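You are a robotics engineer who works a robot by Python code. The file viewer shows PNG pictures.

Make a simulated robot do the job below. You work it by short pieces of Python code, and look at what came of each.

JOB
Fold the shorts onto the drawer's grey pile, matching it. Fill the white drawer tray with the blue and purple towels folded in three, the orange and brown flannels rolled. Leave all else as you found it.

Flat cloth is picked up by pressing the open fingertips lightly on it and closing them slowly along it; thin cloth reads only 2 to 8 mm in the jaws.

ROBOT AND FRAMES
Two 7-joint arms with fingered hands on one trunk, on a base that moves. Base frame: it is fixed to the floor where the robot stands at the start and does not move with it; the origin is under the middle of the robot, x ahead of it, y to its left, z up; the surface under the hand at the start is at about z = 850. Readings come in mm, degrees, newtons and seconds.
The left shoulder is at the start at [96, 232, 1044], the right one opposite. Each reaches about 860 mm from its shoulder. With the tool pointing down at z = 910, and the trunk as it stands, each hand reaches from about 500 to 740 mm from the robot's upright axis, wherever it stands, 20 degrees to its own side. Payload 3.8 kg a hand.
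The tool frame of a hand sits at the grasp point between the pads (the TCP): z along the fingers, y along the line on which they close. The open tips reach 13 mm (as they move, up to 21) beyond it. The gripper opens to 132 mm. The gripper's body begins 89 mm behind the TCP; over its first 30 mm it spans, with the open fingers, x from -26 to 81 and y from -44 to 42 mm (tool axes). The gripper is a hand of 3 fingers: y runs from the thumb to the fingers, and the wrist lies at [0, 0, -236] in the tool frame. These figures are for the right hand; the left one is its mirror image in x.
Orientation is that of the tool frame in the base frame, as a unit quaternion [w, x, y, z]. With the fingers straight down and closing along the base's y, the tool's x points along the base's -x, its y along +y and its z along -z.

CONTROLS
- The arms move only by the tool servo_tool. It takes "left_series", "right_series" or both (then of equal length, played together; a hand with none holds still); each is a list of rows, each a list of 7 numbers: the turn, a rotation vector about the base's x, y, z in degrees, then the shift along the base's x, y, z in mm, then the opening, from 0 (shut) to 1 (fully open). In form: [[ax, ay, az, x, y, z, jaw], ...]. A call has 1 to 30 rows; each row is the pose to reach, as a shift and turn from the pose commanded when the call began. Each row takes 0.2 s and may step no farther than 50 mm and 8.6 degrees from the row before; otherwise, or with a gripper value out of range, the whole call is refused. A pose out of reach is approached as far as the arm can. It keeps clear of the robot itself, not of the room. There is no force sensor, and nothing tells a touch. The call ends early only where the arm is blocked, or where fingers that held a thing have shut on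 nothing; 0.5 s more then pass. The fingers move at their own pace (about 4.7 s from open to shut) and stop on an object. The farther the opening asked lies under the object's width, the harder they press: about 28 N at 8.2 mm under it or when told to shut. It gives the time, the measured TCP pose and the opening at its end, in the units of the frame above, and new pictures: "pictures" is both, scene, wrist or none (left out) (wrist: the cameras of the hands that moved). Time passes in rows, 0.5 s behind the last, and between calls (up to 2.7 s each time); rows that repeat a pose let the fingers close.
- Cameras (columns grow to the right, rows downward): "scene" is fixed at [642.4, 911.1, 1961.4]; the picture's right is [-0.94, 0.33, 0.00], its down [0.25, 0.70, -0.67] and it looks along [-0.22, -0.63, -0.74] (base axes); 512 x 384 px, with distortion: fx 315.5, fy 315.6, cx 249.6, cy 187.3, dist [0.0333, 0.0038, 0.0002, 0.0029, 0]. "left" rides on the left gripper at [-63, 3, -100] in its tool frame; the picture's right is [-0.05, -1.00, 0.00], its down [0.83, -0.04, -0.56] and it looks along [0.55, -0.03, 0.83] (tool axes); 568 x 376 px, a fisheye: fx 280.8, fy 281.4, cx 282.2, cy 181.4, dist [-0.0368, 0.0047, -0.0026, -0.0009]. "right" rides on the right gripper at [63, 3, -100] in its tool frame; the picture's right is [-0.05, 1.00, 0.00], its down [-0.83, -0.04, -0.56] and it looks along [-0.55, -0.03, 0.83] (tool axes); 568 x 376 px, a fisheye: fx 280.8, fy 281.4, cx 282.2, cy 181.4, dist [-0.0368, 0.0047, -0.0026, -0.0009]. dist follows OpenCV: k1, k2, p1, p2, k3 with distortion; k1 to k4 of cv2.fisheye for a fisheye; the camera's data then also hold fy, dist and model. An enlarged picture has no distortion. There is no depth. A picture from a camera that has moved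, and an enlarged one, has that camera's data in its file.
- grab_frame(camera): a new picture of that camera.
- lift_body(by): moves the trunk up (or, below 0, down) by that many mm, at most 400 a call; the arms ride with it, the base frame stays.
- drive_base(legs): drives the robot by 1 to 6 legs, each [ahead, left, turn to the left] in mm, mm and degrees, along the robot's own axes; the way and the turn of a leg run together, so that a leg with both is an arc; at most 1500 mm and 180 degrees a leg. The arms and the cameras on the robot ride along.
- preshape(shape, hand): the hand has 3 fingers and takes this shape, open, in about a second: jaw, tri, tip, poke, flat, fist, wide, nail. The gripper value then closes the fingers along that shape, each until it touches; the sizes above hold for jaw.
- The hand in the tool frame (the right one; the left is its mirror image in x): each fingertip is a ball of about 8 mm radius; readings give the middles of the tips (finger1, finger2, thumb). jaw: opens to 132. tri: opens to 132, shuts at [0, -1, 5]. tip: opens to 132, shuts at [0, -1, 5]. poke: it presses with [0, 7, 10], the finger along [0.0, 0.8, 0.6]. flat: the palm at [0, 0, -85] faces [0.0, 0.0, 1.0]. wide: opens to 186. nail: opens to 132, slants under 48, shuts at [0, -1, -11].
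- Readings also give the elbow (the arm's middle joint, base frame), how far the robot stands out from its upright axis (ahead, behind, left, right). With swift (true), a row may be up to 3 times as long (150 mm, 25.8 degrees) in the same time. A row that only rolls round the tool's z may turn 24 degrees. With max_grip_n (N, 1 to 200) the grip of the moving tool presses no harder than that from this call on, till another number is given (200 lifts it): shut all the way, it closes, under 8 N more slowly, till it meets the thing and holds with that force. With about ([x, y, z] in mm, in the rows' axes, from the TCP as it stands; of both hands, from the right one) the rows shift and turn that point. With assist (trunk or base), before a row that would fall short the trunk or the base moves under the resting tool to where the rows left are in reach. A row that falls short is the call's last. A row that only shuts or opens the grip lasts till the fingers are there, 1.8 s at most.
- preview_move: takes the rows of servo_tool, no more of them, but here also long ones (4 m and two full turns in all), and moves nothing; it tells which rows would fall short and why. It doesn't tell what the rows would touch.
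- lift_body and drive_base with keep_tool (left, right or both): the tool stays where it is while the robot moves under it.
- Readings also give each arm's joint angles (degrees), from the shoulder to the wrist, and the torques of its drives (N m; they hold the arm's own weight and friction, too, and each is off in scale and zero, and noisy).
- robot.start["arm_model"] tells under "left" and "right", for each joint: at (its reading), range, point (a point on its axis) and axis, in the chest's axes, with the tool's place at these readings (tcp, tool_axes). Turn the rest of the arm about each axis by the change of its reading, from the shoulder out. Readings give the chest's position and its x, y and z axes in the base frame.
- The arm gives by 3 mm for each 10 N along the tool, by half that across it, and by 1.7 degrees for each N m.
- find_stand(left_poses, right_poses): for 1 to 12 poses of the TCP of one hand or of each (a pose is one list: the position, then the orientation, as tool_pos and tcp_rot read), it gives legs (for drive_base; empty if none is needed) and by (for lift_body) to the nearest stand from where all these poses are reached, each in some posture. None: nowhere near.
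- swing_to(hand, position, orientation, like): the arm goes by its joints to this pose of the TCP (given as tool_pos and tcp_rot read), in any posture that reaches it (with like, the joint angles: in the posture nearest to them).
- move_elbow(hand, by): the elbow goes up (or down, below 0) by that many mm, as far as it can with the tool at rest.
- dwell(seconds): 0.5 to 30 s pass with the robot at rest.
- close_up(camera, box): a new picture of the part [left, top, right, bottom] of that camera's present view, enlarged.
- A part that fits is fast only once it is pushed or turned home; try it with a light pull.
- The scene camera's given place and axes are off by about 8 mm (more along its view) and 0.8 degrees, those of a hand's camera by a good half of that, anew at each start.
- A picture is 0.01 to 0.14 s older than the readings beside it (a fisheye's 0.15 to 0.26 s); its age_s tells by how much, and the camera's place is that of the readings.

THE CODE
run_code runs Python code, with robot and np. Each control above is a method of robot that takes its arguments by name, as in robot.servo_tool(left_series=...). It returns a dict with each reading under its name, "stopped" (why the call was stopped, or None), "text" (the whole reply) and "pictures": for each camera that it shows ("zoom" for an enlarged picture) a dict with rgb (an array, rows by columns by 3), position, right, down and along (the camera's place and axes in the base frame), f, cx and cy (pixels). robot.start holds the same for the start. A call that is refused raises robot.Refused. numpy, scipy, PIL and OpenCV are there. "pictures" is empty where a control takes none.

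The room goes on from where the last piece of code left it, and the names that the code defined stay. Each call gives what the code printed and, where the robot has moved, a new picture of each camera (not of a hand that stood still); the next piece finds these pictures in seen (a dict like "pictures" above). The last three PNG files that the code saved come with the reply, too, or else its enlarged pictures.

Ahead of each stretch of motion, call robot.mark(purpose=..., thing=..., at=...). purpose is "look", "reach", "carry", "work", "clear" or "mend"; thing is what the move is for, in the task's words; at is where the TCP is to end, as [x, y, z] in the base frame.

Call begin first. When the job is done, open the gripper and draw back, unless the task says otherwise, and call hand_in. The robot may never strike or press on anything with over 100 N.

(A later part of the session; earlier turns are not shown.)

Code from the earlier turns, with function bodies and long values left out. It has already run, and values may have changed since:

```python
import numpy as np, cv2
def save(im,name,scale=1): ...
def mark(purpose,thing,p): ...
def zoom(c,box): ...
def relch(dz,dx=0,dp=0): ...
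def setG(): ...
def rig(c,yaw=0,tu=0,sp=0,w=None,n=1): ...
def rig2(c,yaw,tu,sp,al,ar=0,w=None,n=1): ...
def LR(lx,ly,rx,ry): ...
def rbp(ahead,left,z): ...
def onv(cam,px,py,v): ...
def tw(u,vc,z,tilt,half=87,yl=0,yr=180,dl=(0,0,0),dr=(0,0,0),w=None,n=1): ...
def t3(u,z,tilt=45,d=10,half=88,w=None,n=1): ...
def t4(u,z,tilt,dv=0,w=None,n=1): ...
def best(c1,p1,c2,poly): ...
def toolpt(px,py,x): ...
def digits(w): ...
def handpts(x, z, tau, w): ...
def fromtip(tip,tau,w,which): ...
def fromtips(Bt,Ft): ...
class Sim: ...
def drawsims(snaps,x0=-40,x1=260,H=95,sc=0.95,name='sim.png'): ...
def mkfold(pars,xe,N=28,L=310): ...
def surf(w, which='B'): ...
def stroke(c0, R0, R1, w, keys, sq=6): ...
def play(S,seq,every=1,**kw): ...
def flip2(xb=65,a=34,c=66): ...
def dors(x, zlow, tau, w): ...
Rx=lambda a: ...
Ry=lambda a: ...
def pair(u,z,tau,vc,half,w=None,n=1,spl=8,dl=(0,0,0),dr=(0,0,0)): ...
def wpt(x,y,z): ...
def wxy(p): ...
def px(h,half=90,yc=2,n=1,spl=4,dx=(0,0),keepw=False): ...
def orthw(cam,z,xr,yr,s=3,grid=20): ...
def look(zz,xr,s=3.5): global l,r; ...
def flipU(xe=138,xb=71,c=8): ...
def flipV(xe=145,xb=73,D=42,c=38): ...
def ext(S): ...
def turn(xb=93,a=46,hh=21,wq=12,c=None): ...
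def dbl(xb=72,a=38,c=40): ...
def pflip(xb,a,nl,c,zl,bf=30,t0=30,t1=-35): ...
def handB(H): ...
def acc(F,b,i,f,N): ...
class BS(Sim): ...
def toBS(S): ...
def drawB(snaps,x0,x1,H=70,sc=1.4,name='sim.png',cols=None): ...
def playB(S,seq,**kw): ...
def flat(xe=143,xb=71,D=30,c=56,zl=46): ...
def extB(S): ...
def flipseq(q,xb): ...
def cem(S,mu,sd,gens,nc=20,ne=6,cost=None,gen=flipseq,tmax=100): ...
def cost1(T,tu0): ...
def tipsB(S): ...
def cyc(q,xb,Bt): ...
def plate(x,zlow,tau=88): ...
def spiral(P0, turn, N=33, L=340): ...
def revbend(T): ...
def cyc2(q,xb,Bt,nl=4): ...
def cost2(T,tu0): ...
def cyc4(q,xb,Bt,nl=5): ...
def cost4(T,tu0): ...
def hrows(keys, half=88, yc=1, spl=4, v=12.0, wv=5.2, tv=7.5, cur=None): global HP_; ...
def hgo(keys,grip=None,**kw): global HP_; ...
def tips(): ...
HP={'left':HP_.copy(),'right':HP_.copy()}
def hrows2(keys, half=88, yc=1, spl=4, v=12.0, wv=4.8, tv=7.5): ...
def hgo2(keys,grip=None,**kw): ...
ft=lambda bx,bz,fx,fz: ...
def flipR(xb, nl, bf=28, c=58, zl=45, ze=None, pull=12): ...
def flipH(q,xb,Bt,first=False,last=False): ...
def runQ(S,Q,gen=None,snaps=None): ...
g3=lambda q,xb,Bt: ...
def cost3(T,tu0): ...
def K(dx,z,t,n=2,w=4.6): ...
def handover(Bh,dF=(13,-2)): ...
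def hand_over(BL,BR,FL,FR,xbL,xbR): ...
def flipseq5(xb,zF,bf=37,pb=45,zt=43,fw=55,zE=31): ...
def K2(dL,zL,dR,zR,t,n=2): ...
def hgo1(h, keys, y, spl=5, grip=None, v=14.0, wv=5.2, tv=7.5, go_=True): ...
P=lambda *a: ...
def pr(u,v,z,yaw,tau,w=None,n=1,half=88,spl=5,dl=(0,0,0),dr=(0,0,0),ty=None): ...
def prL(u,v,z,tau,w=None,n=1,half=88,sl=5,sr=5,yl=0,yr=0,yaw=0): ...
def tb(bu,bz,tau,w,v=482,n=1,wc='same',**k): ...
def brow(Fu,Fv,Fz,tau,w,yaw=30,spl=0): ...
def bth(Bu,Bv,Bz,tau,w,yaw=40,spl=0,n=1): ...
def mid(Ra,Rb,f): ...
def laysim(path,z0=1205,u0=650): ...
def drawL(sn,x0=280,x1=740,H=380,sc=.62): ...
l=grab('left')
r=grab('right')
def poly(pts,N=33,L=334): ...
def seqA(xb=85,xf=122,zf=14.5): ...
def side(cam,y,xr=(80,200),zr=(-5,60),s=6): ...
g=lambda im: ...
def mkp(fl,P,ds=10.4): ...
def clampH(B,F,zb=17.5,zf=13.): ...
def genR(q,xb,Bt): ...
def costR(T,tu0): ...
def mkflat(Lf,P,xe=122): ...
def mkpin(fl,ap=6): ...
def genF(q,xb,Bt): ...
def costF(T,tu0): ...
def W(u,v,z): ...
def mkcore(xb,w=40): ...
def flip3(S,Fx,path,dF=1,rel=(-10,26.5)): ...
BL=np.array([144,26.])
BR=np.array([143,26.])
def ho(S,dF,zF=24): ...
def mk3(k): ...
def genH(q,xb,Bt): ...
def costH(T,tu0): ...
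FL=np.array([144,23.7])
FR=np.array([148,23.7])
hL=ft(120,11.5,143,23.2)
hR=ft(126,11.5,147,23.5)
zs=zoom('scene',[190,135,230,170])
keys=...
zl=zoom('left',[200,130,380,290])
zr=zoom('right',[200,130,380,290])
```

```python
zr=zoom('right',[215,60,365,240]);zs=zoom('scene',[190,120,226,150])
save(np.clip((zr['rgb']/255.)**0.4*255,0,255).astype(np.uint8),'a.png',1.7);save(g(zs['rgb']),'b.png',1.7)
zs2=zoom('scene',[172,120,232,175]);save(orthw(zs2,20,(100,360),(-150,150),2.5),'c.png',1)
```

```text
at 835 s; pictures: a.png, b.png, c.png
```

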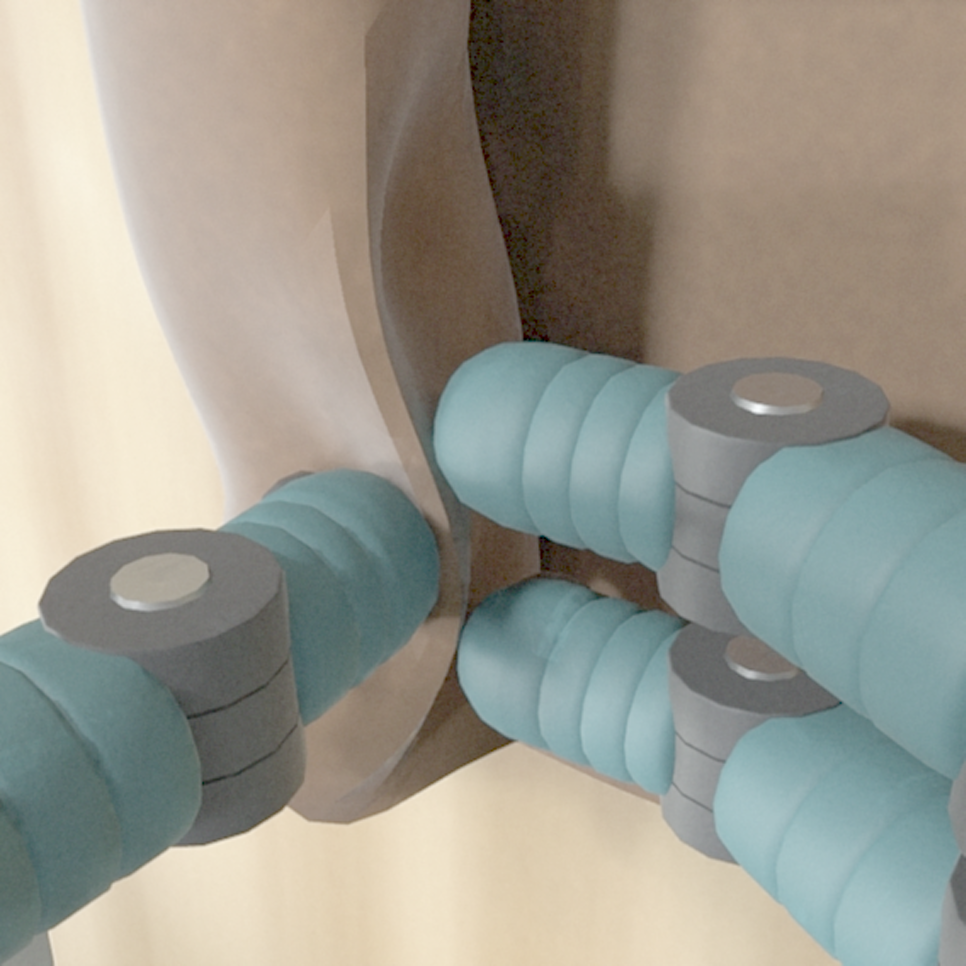

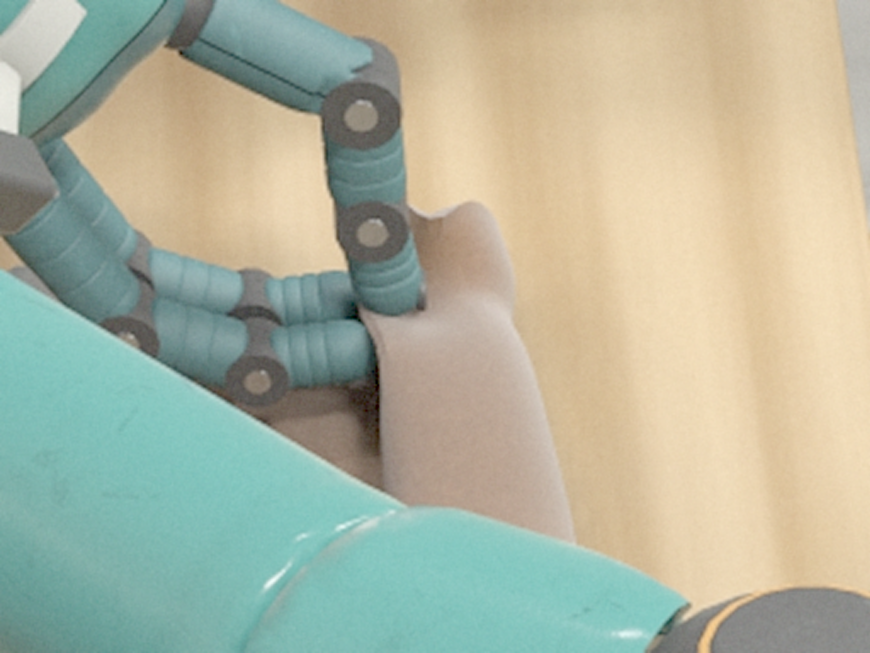

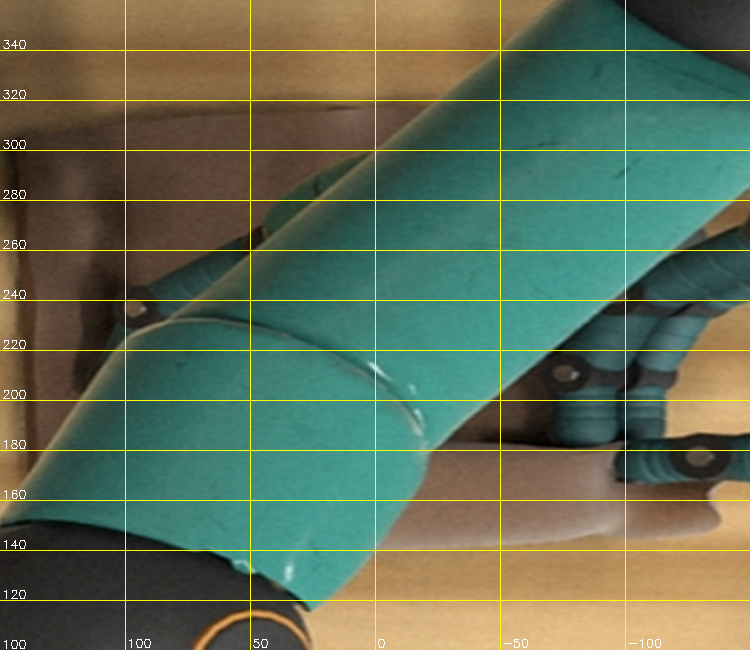

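```python
hL=list(HP['left'])
BL=np.array([169,29.5]);BR=np.array([193,29.5])
keys=[(hL,[188,36,-38,4.6],1,0),(hL,[198,35,-38,4.6],1,0),(hL,[203,29,-38,4.6],2,0)]
hgo2(keys,half=89.5,yc=-2,spl=5)
tips();look(24,(100,260))
zr=zoom('right',[215,60,365,240]);save(np.clip((zr['rgb']/255.)**0.4*255,0,255).astype(np.uint8),'a.png',1.2)
```

```text
4 rows: every row is in reach
left w 11.5 tcp [178.6  87.2  28.3] [[185.4, 75.1, 20.4], [183.5, 99.6, 18.5], [166.1, 86.8, 33.8]] F [ -0.   -1.5 -13.2]
right w 9.2 tcp [205.6 -91.2  31.2] [[210.7, -78.4, 25.2], [209.4, -102.7, 22.6], [197.3, -90.7, 35.0]] F [ -1.5   0.  -11.5]
at 836 s; pictures: scene, right, o.png, a.png
```

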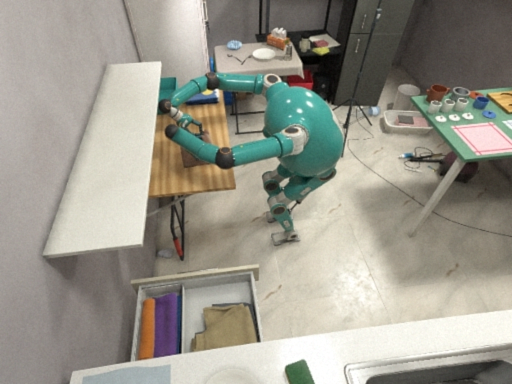

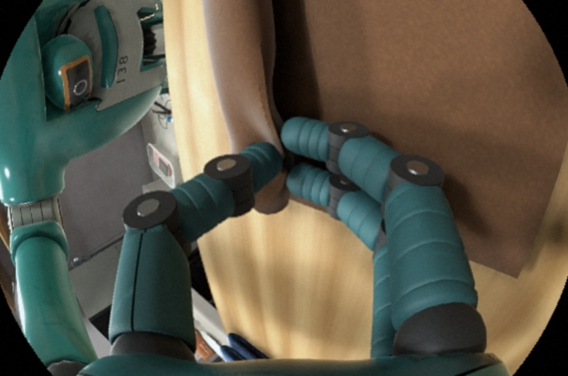

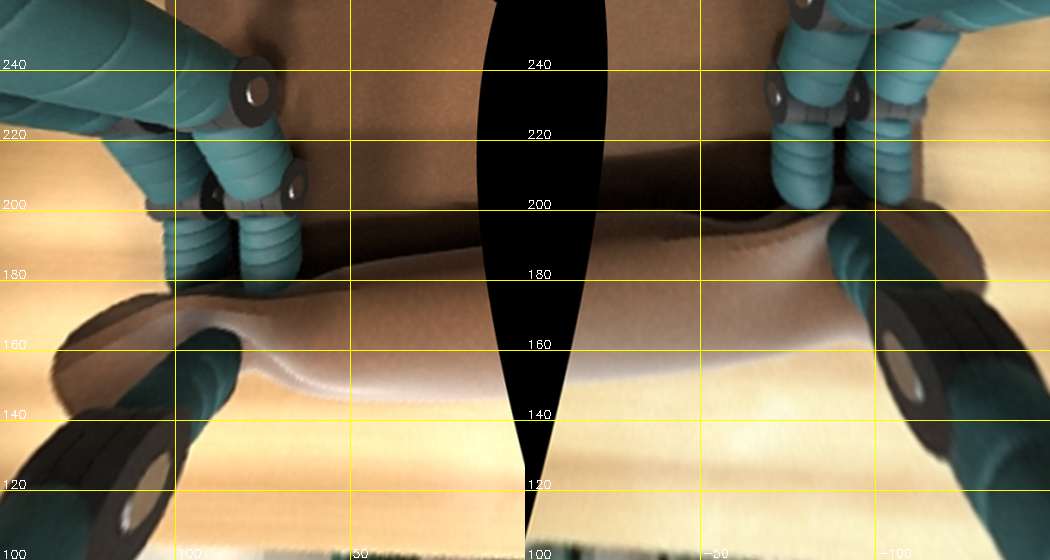

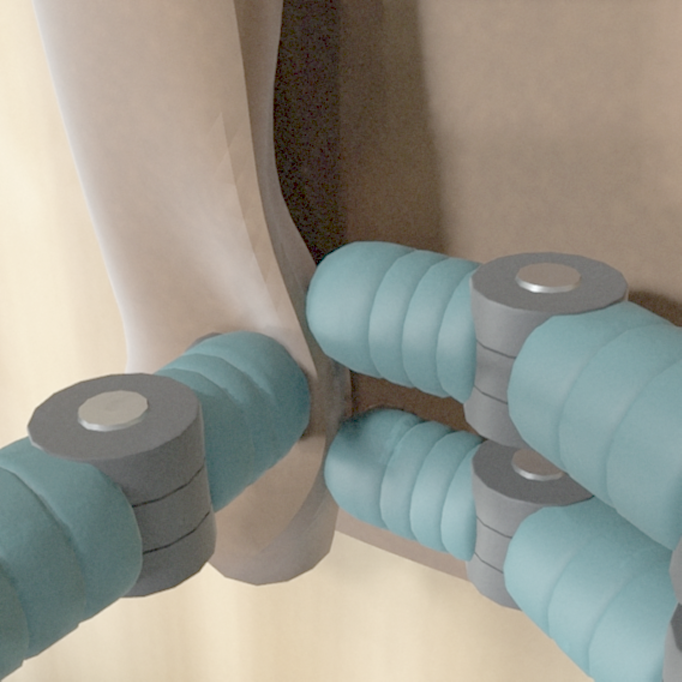

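```python
BL=np.array([168,29.5]);BR=np.array([192,29.5])
keys=[(ft(*BL+[-2,4],*BL+[24,-11]),ft(*BR+[-1,3],*BR+[24,-10]),3,16),
      (ft(*BL,*BL+[37,-8]),ft(*BR,*BR+[36,-6]),2),
      (fromtip(BL,12,21,'B'),fromtip(BR,12,21,'B'),2),
      (fromtip(BL,30,14,'B'),fromtip(BR,30,14,'B'),2)]
hgo2(keys,half=89,yc=-2,spl=5)
print(HP);tips();look(20,(110,340),2.6)
zs=zoom('scene',[186,135,226,170]);save(g(zs['rgb']),'z.png',1.6)
```

```text
13 rows: every row is in reach
{'left': array([179.17339376,  41.14711432,  30.        ,  14.        ]), 'right': array([203.17339376,  41.14711432,  30.        ,  14.        ])}
left w 12.8 tcp [179.8  87.2  40.7] [[192.4, 74.9, 43.8], [192.8, 99.0, 42.7], [171.3, 87.3, 31.9]] F [-0.1  1.7 -0.9]
right w 13.0 tcp [205.  -89.9  43.5] [[217.9, -77.2, 47.6], [217.8, -101.2, 44.6], [195.9, -89.1, 36.3]] F [-4.7 -3.   2.3]
at 839 s; pictures: scene, right, left, o.png, z.png
```

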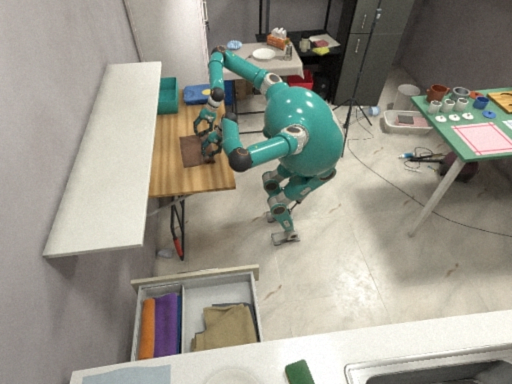

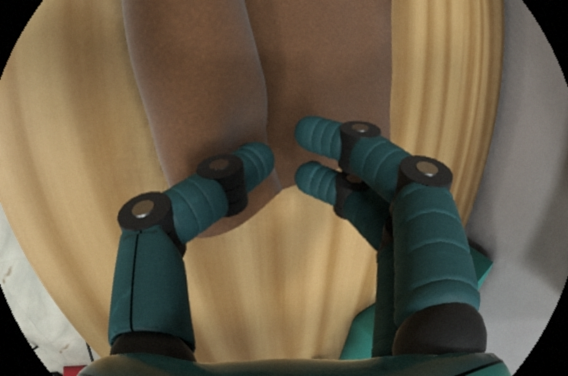

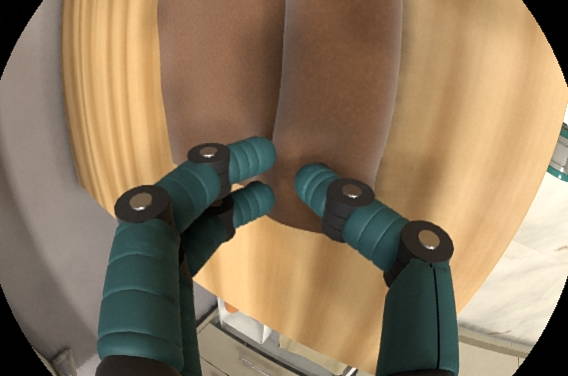

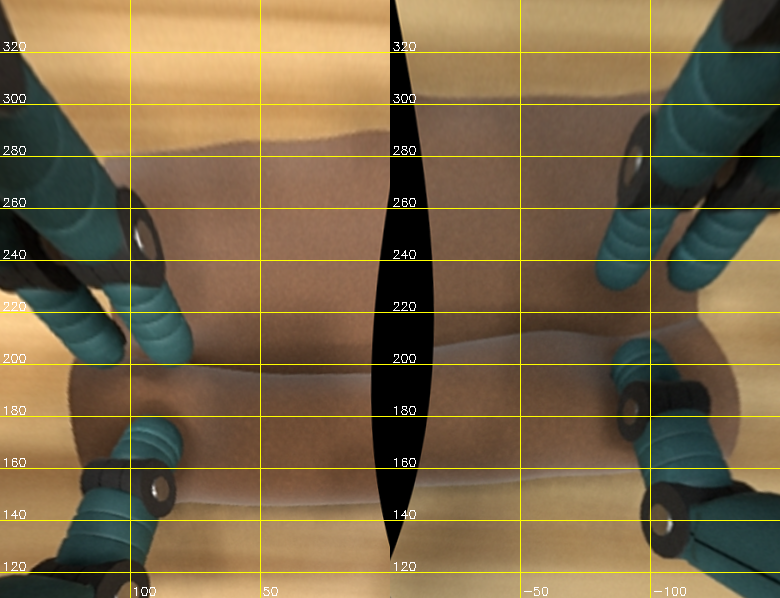

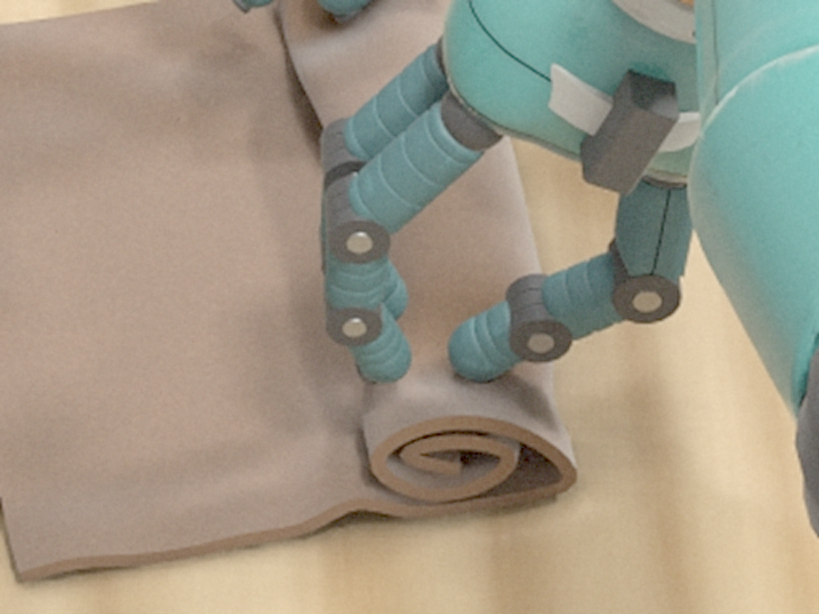

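```python
FL=np.array([182,27.5]);FR=np.array([187,27.5])
keys=hand_over(BL,BR,FL,FR,143,146)
keys[0]=(fromtip(BL,30,0,'B'),fromtip(BR,30,0,'B'),3,0)
keys[1]=(fromtip(FL,-10,0,'F'),fromtip(FR,-10,0,'F'),4,0)
hgo2(keys,half=89,yc=-2,spl=4,grip=16)
print(HP);tips();look(20,(110,340),2.6)
zs=zoom('scene',[186,135,226,170]);save(g(zs['rgb']),'z.png',1.6)
```

```text
23 rows: every row is in reach
{'left': array([154.01699433,  22.49861085,  19.24187828,  39.13599558]), 'right': array([158.06534802,  22.51518156,  18.59106773,  41.02801048])}
left w 39.2 tcp [154.5  86.8  21.6] [[181.2, 74.8, 26.5], [182.6, 98.6, 25.4], [129.3, 86.4, 9.1]] F [ 0.5  1.9 -1.5]
right w 40.0 tcp [160.2 -90.7  24.9] [[188.1, -78.3, 30.0], [188.9, -102.3, 28.3], [134.3, -90.4, 13.0]] F [-2.5 -2.5  1.8]
at 844 s; pictures: scene, right, left, o.png, z.png
```

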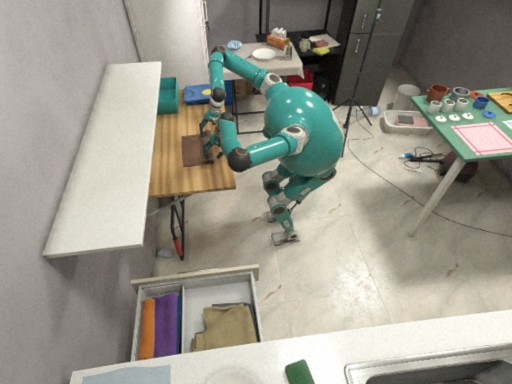

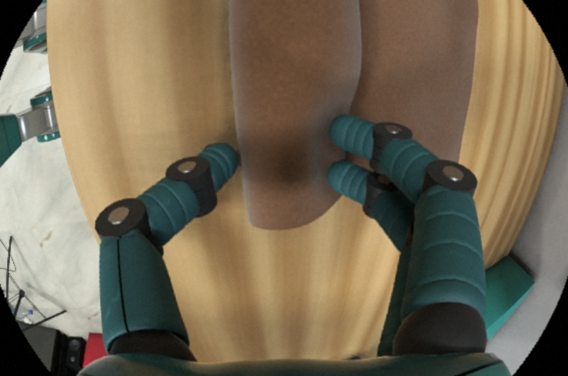

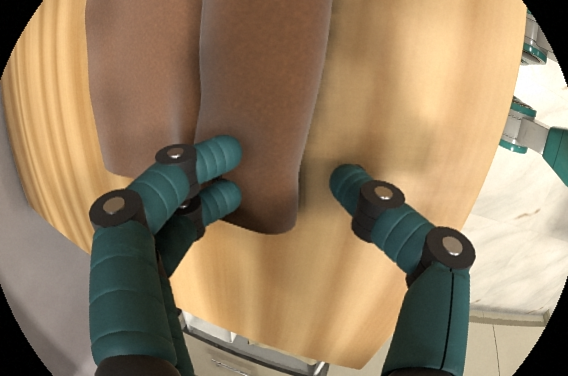

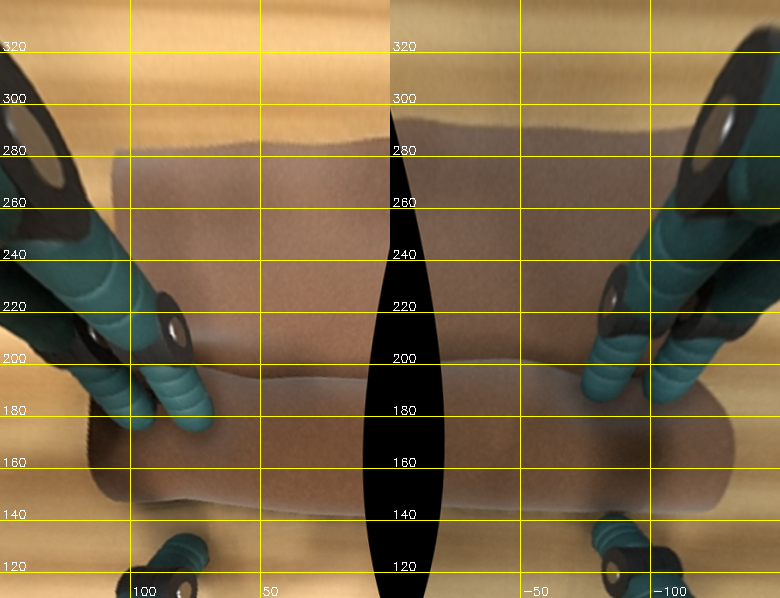

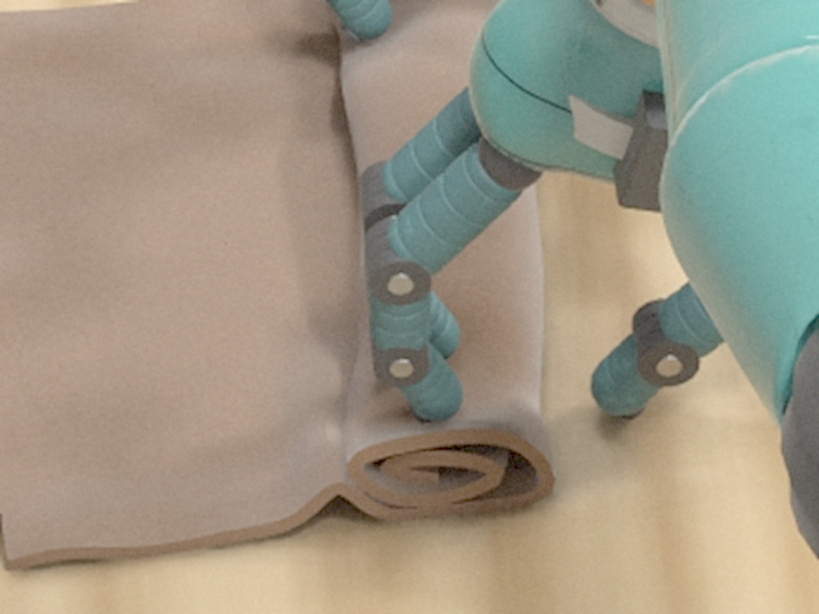

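```python
hL=ft(158,12,182,27);hR=ft(159,12.5,186,27)
hgo2([(hL,hR,7,'close'),(hL,hR,2,0)],half=89,yc=-2,spl=5,grip=16)
print(HP);tips();look(22,(110,340),2.6)
zs=zoom('scene',[186,135,226,170]);save(g(zs['rgb']),'z.png',1.6)
```

```text
9 rows: every row is in reach
{'left': array([167.61500477,  23.31599237,  32.00538321,  11.3019434 ]), 'right': array([170.37093013,  23.71447493,  28.23744554,  13.64718584])}
left w 10.0 tcp [168.3  86.6  23.4] [[178.4, 75.2, 26.4], [180.2, 98.9, 23.9], [162.3, 87.1, 18.6]] F [ 1.3 -0.2 -0.7]
right w 17.5 tcp [172.4 -89.9  26.8] [[185.8, -77.5, 30.8], [188.4, -101.8, 29.3], [162.4, -90.9, 21.0]] F [-3.4 -2.4  2.6]
at 846 s; pictures: scene, right, left, o.png, z.png
```

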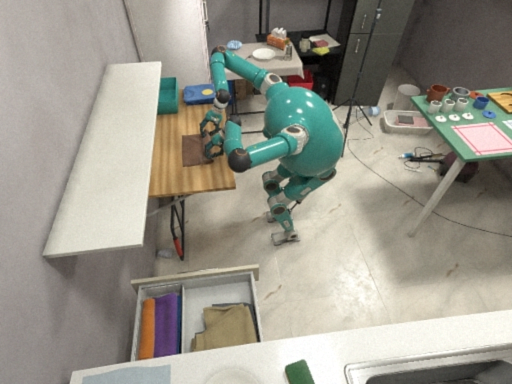

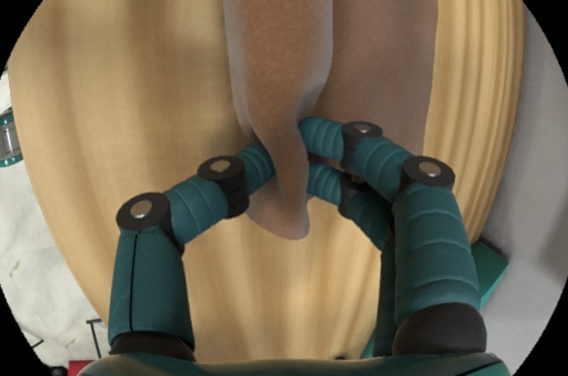

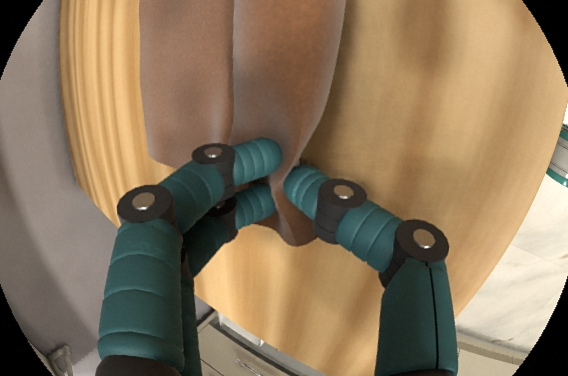

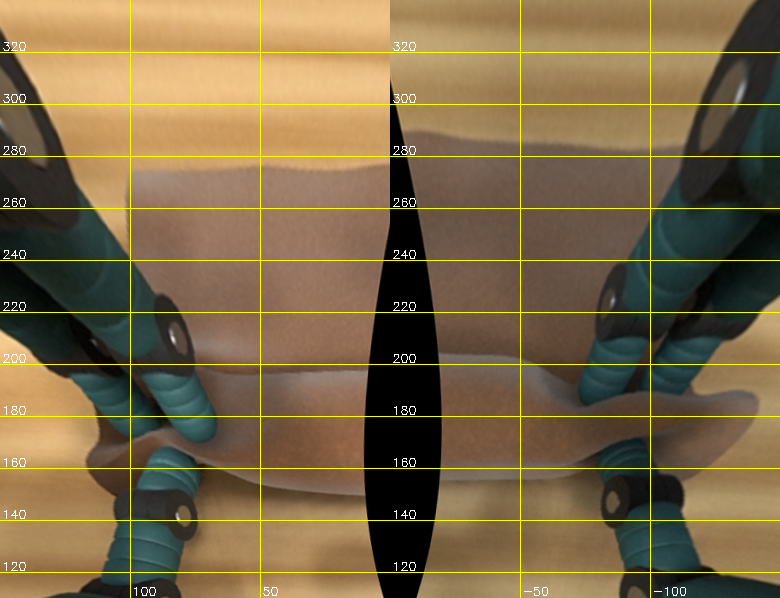

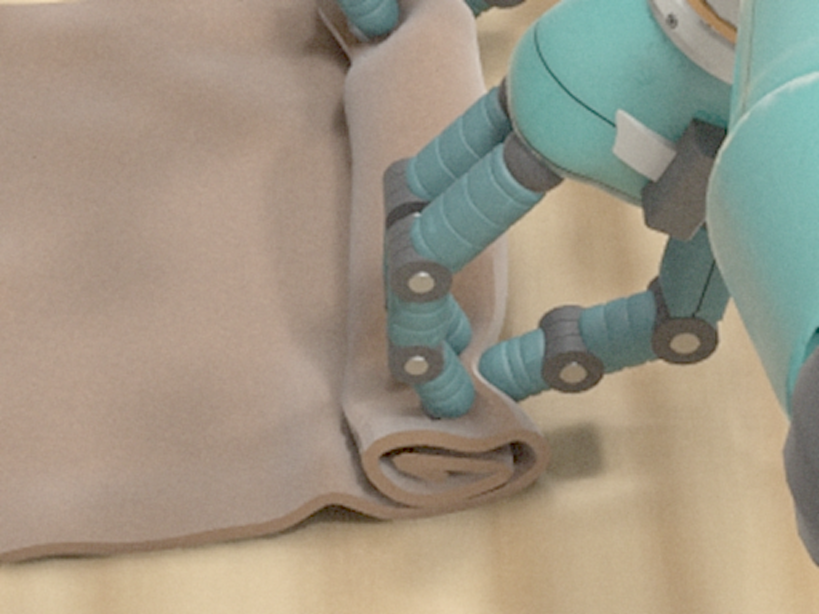

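```python
xL,xR=163,168
mark('work','brown flannel',tuple(wpt(220,-91,35)))
keys=[K2(0,31,0,30,26,1),K2(-6,38,-5,34,10,2),K2(6,44,6,38,-5),K2(22,47,19,39,-21),K2(40,43,33,37,-31),K2(55,35,44,34,-37),K2(64,31,51,32,-38,1)]
hgo2(keys,half=90,yc=-2,spl=5)
print(HP);tips();look(26,(140,340),3)
save(np.hstack([g(l['rgb']),g(r['rgb'])]),'h.png',1.5)
zs=zoom('scene',[172,120,232,175]);save(g(zs['rgb']),'z.png',1.5)
```

```text
15 rows: every row is in reach
{'left': array([227. ,  31. , -38. ,   4.6]), 'right': array([219. ,  32. , -38. ,   4.6])}
left w 6.2 tcp [228.1  87.9  30.2] [[231.4, 75.7, 24.6], [230.9, 100.7, 20.8], [219.9, 87.8, 33.0]] F [ -1.1  -2.6 -13.1]
right w 13.8 tcp [221.  -91.2  34.1] [[228.9, -78.9, 25.3], [228.7, -103.6, 22.2], [210.3, -90.1, 40.0]] F [ -2.4   1.1 -12.4]
at 850 s; pictures: scene, right, left, o.png, h.png, z.png
```

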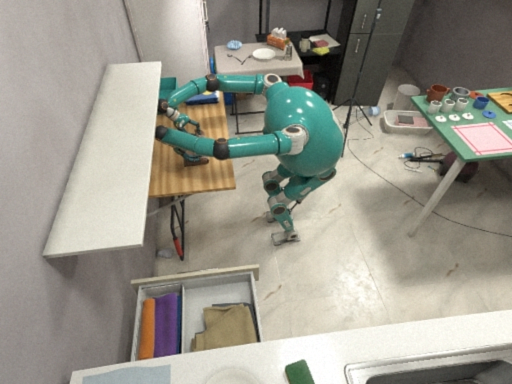

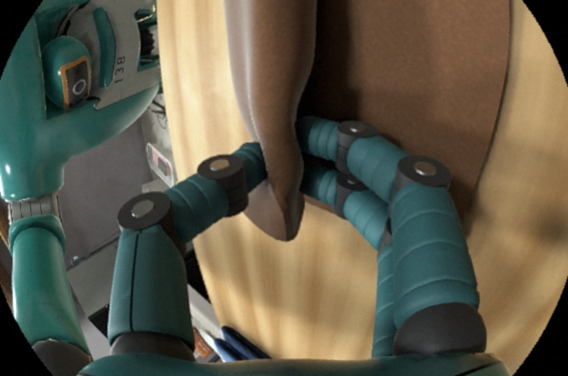

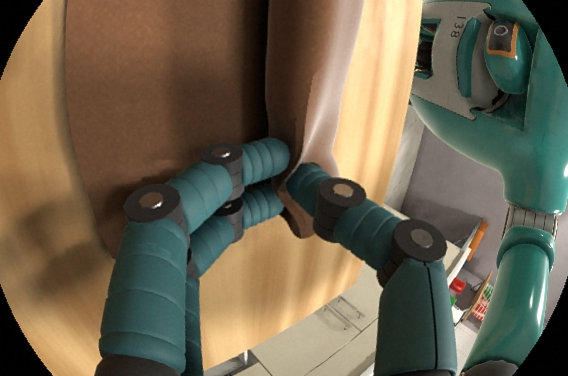

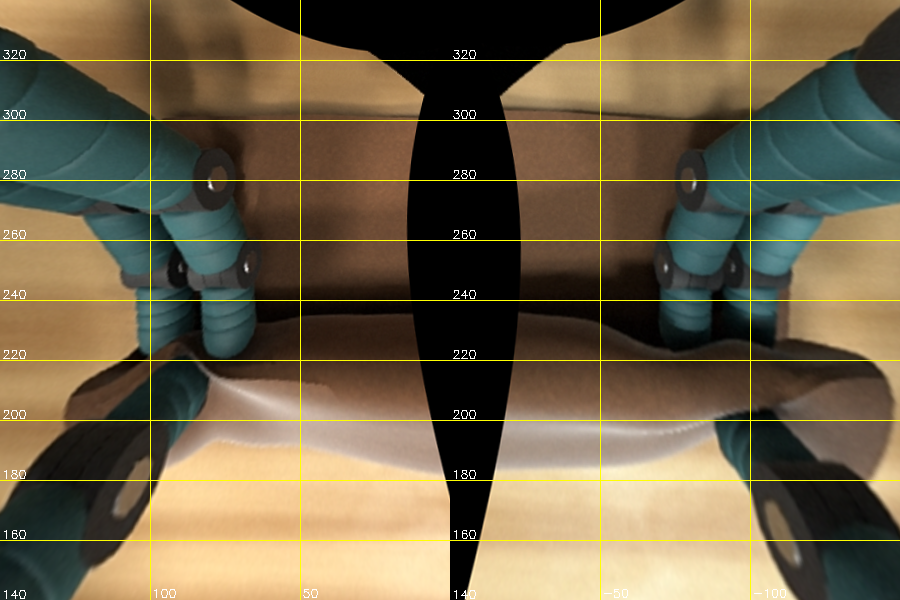

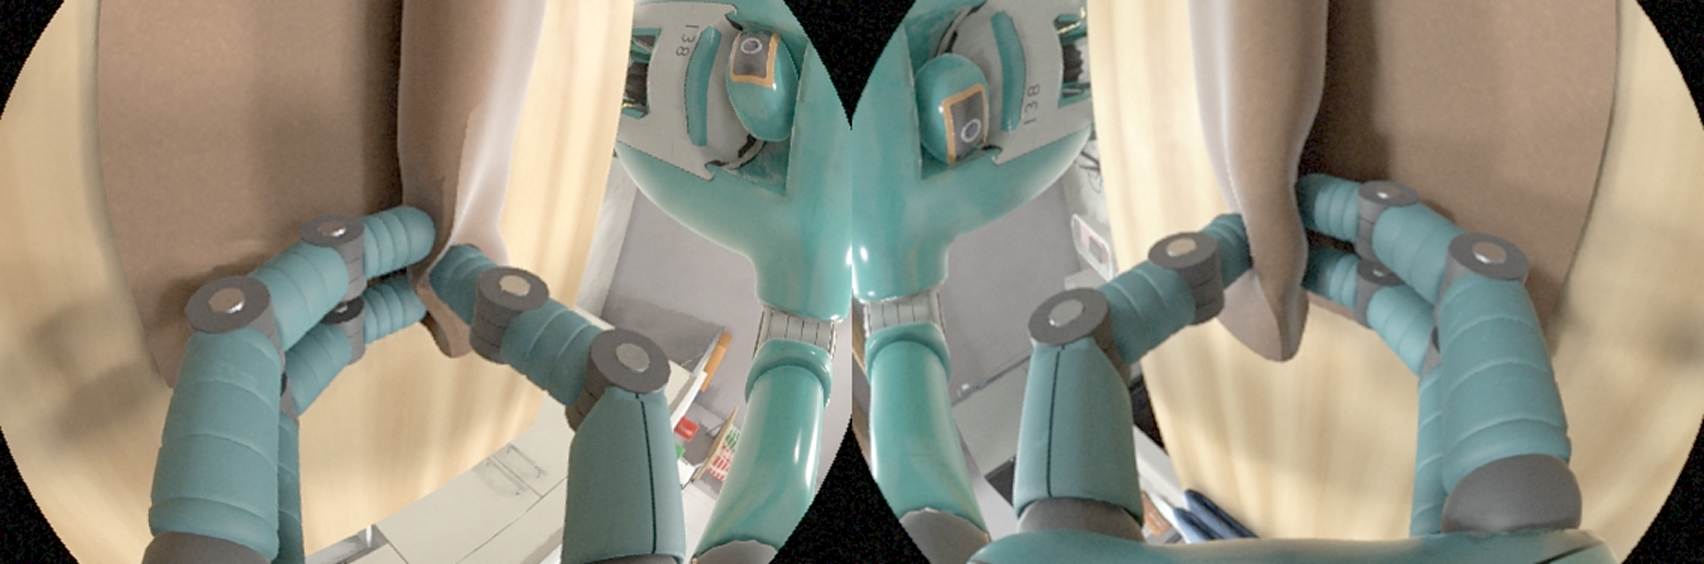

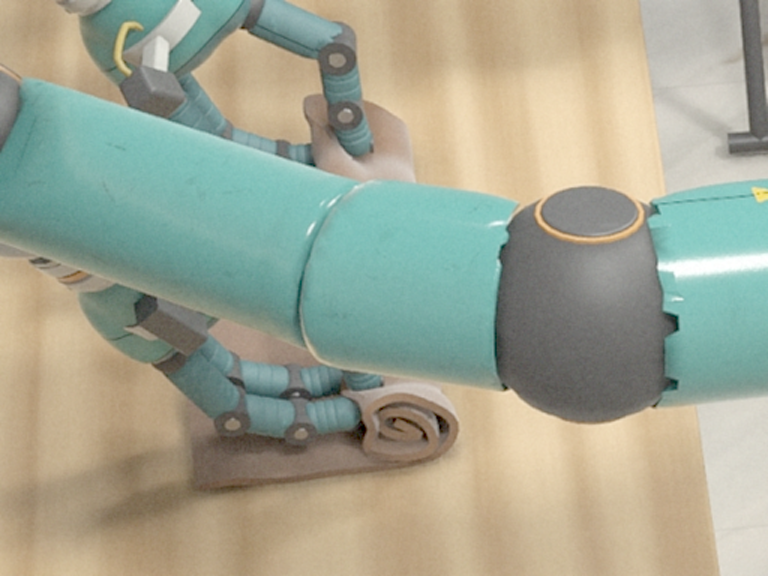

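```python
BL=np.array([218,32.]);BR=np.array([213,32.])
keys=[(ft(*BL+[0,2],*BL+[25,-10]),ft(*BR+[-3,6],*BR+[25,-10]),3,17),
      (ft(*BL,*BL+[36,-6]),ft(*BR,*BR+[40,-9]),2),
      (fromtip(BL,12,21,'B'),fromtip(BR,8,24,'B'),2),
      (fromtip(BL,31,14,'B'),fromtip(BR,31,16,'B'),2)]
hgo2(keys,half=89,yc=-2,spl=5)
print(HP);tips();look(22,(140,340),3)
zs=zoom('scene',[180,135,220,170]);save(g(zs['rgb']),'z.png',1.6)
```

```text
13 rows: every row is in reach
{'left': array([228.96842182,  43.84034301,  31.        ,  14.        ]), 'right': array([224.82558912,  44.35538109,  31.        ,  16.        ])}
left w 12.5 tcp [229.4  86.8  43.6] [[242.8, 74.2, 47.9], [245.4, 98.7, 46.6], [216.9, 86.1, 31.3]] F [ 2.7  2.  -4.1]
right w 13.5 tcp [227.4 -90.2  46.9] [[237.0, -78.5, 50.6], [238.2, -101.9, 49.4], [220.4, -90.4, 43.8]] F [-2.5 -2.2  0.8]
at 853 s; pictures: scene, right, left, o.png, z.png
```

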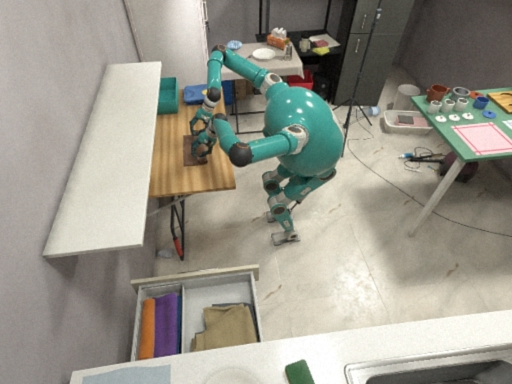

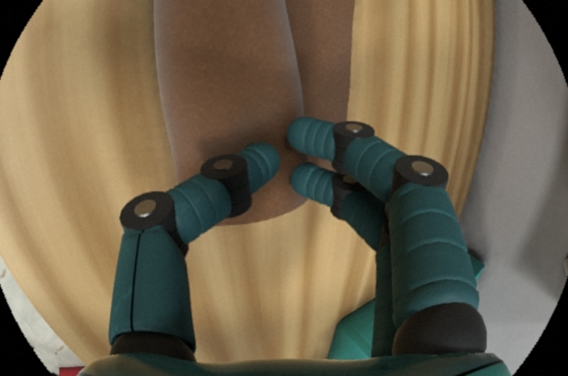

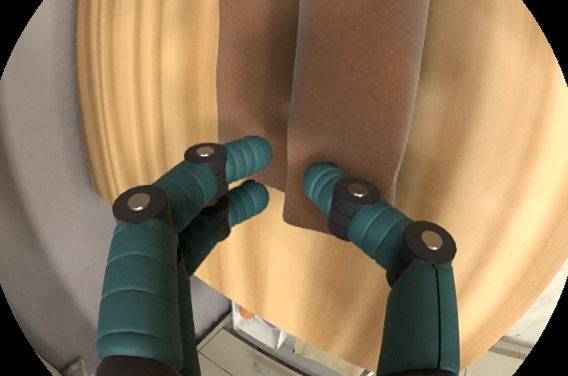

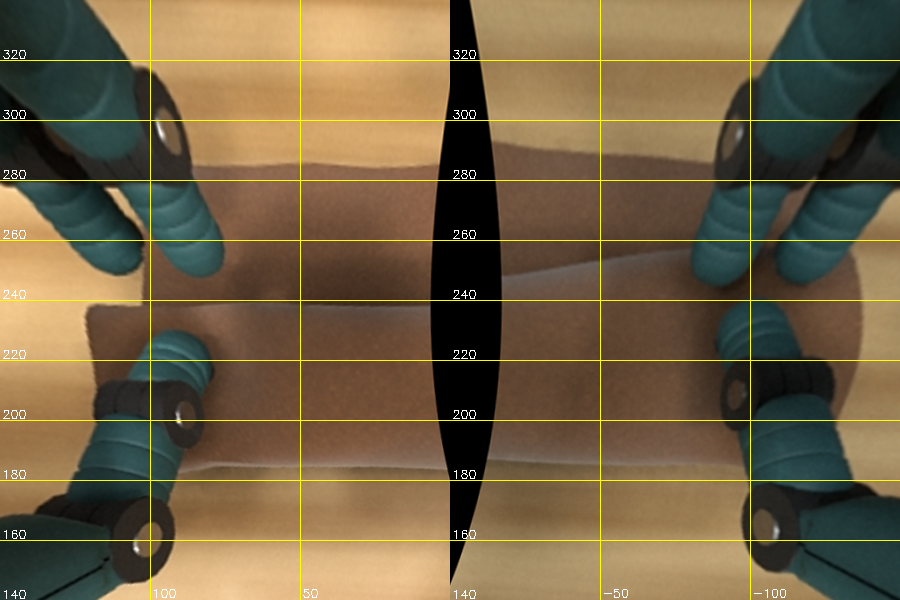

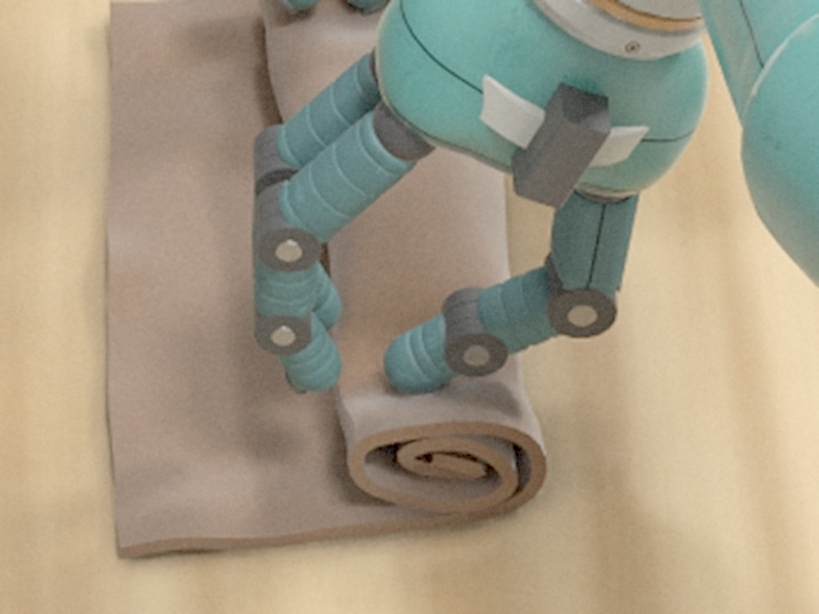

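```python
zr=zoom('right',[140,40,380,280]);save(np.clip((zr['rgb']/255.)**0.45*255,0,255).astype(np.uint8),'a.png',1.6)
zs=zoom('scene',[183,122,213,152]);save(g(zs['rgb']),'b.png',1.6)
zs2=zoom('scene',[172,120,222,175]);save(orthw(zs2,20,(150,330),(-150,150),3),'c.png',1)
```

```text
at 853 s; pictures: a.png, b.png, c.png
```

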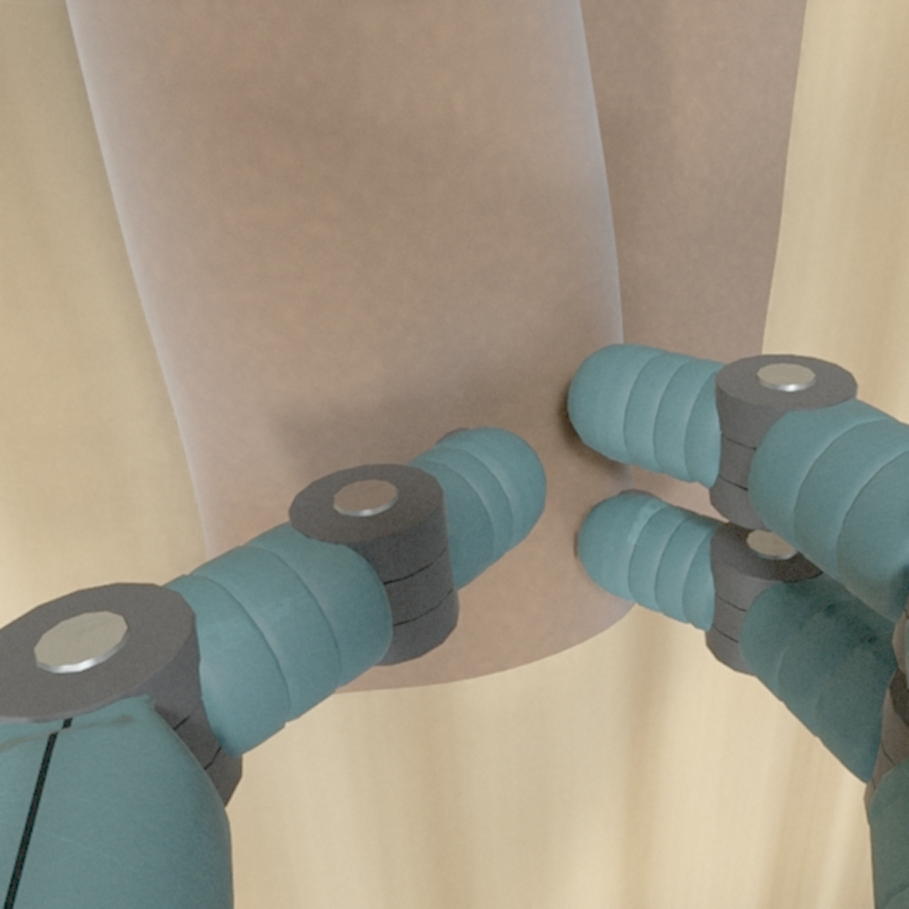

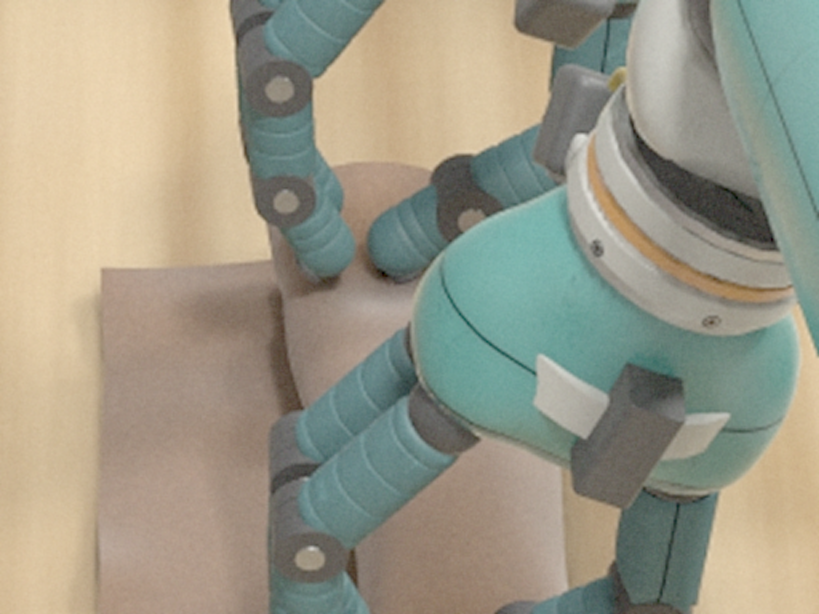

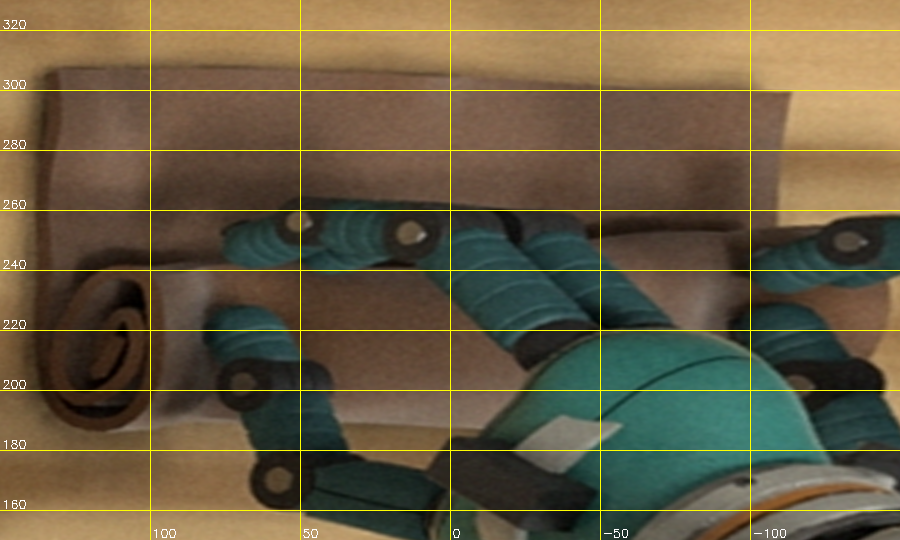

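```python
FL=np.array([217,30.]);FR=np.array([219,30.])
keys=hand_over(BL,BR,FL,FR,175,174)
keys[0]=(fromtip(BL,31,0,'B'),fromtip(BR,31,0,'B'),3,0)
keys[1]=(fromtip(FL,-10,0,'F'),fromtip(FR,-10,0,'F'),4,0)
hgo2(keys,half=88,yc=-4,spl=4,grip=16)
print(HP);tips();look(22,(130,330),3)
zs=zoom('scene',[180,135,220,170]);save(g(zs['rgb']),'z.png',1.6)
```

```text
25 rows: every row is in reach
{'left': array([187.41994451,  23.7134813 ,  20.55604522,  42.80802622]), 'right': array([187.99103901,  23.73946184,  19.59228189,  45.62587325])}
left w 42.0 tcp [188.4  84.3  23.4] [[217.3, 72.2, 29.7], [217.0, 96.1, 27.7], [162.1, 84.0, 8.9]] F [ 2.9  0.3 -4.6]
right w 45.2 tcp [190.7 -91.4  26.4] [[220.5, -79.4, 32.6], [222.1, -102.6, 30.1], [162.3, -91.7, 12.5]] F [-2.  -2.   0.4]
at 859 s; pictures: scene, right, left, o.png, z.png
```

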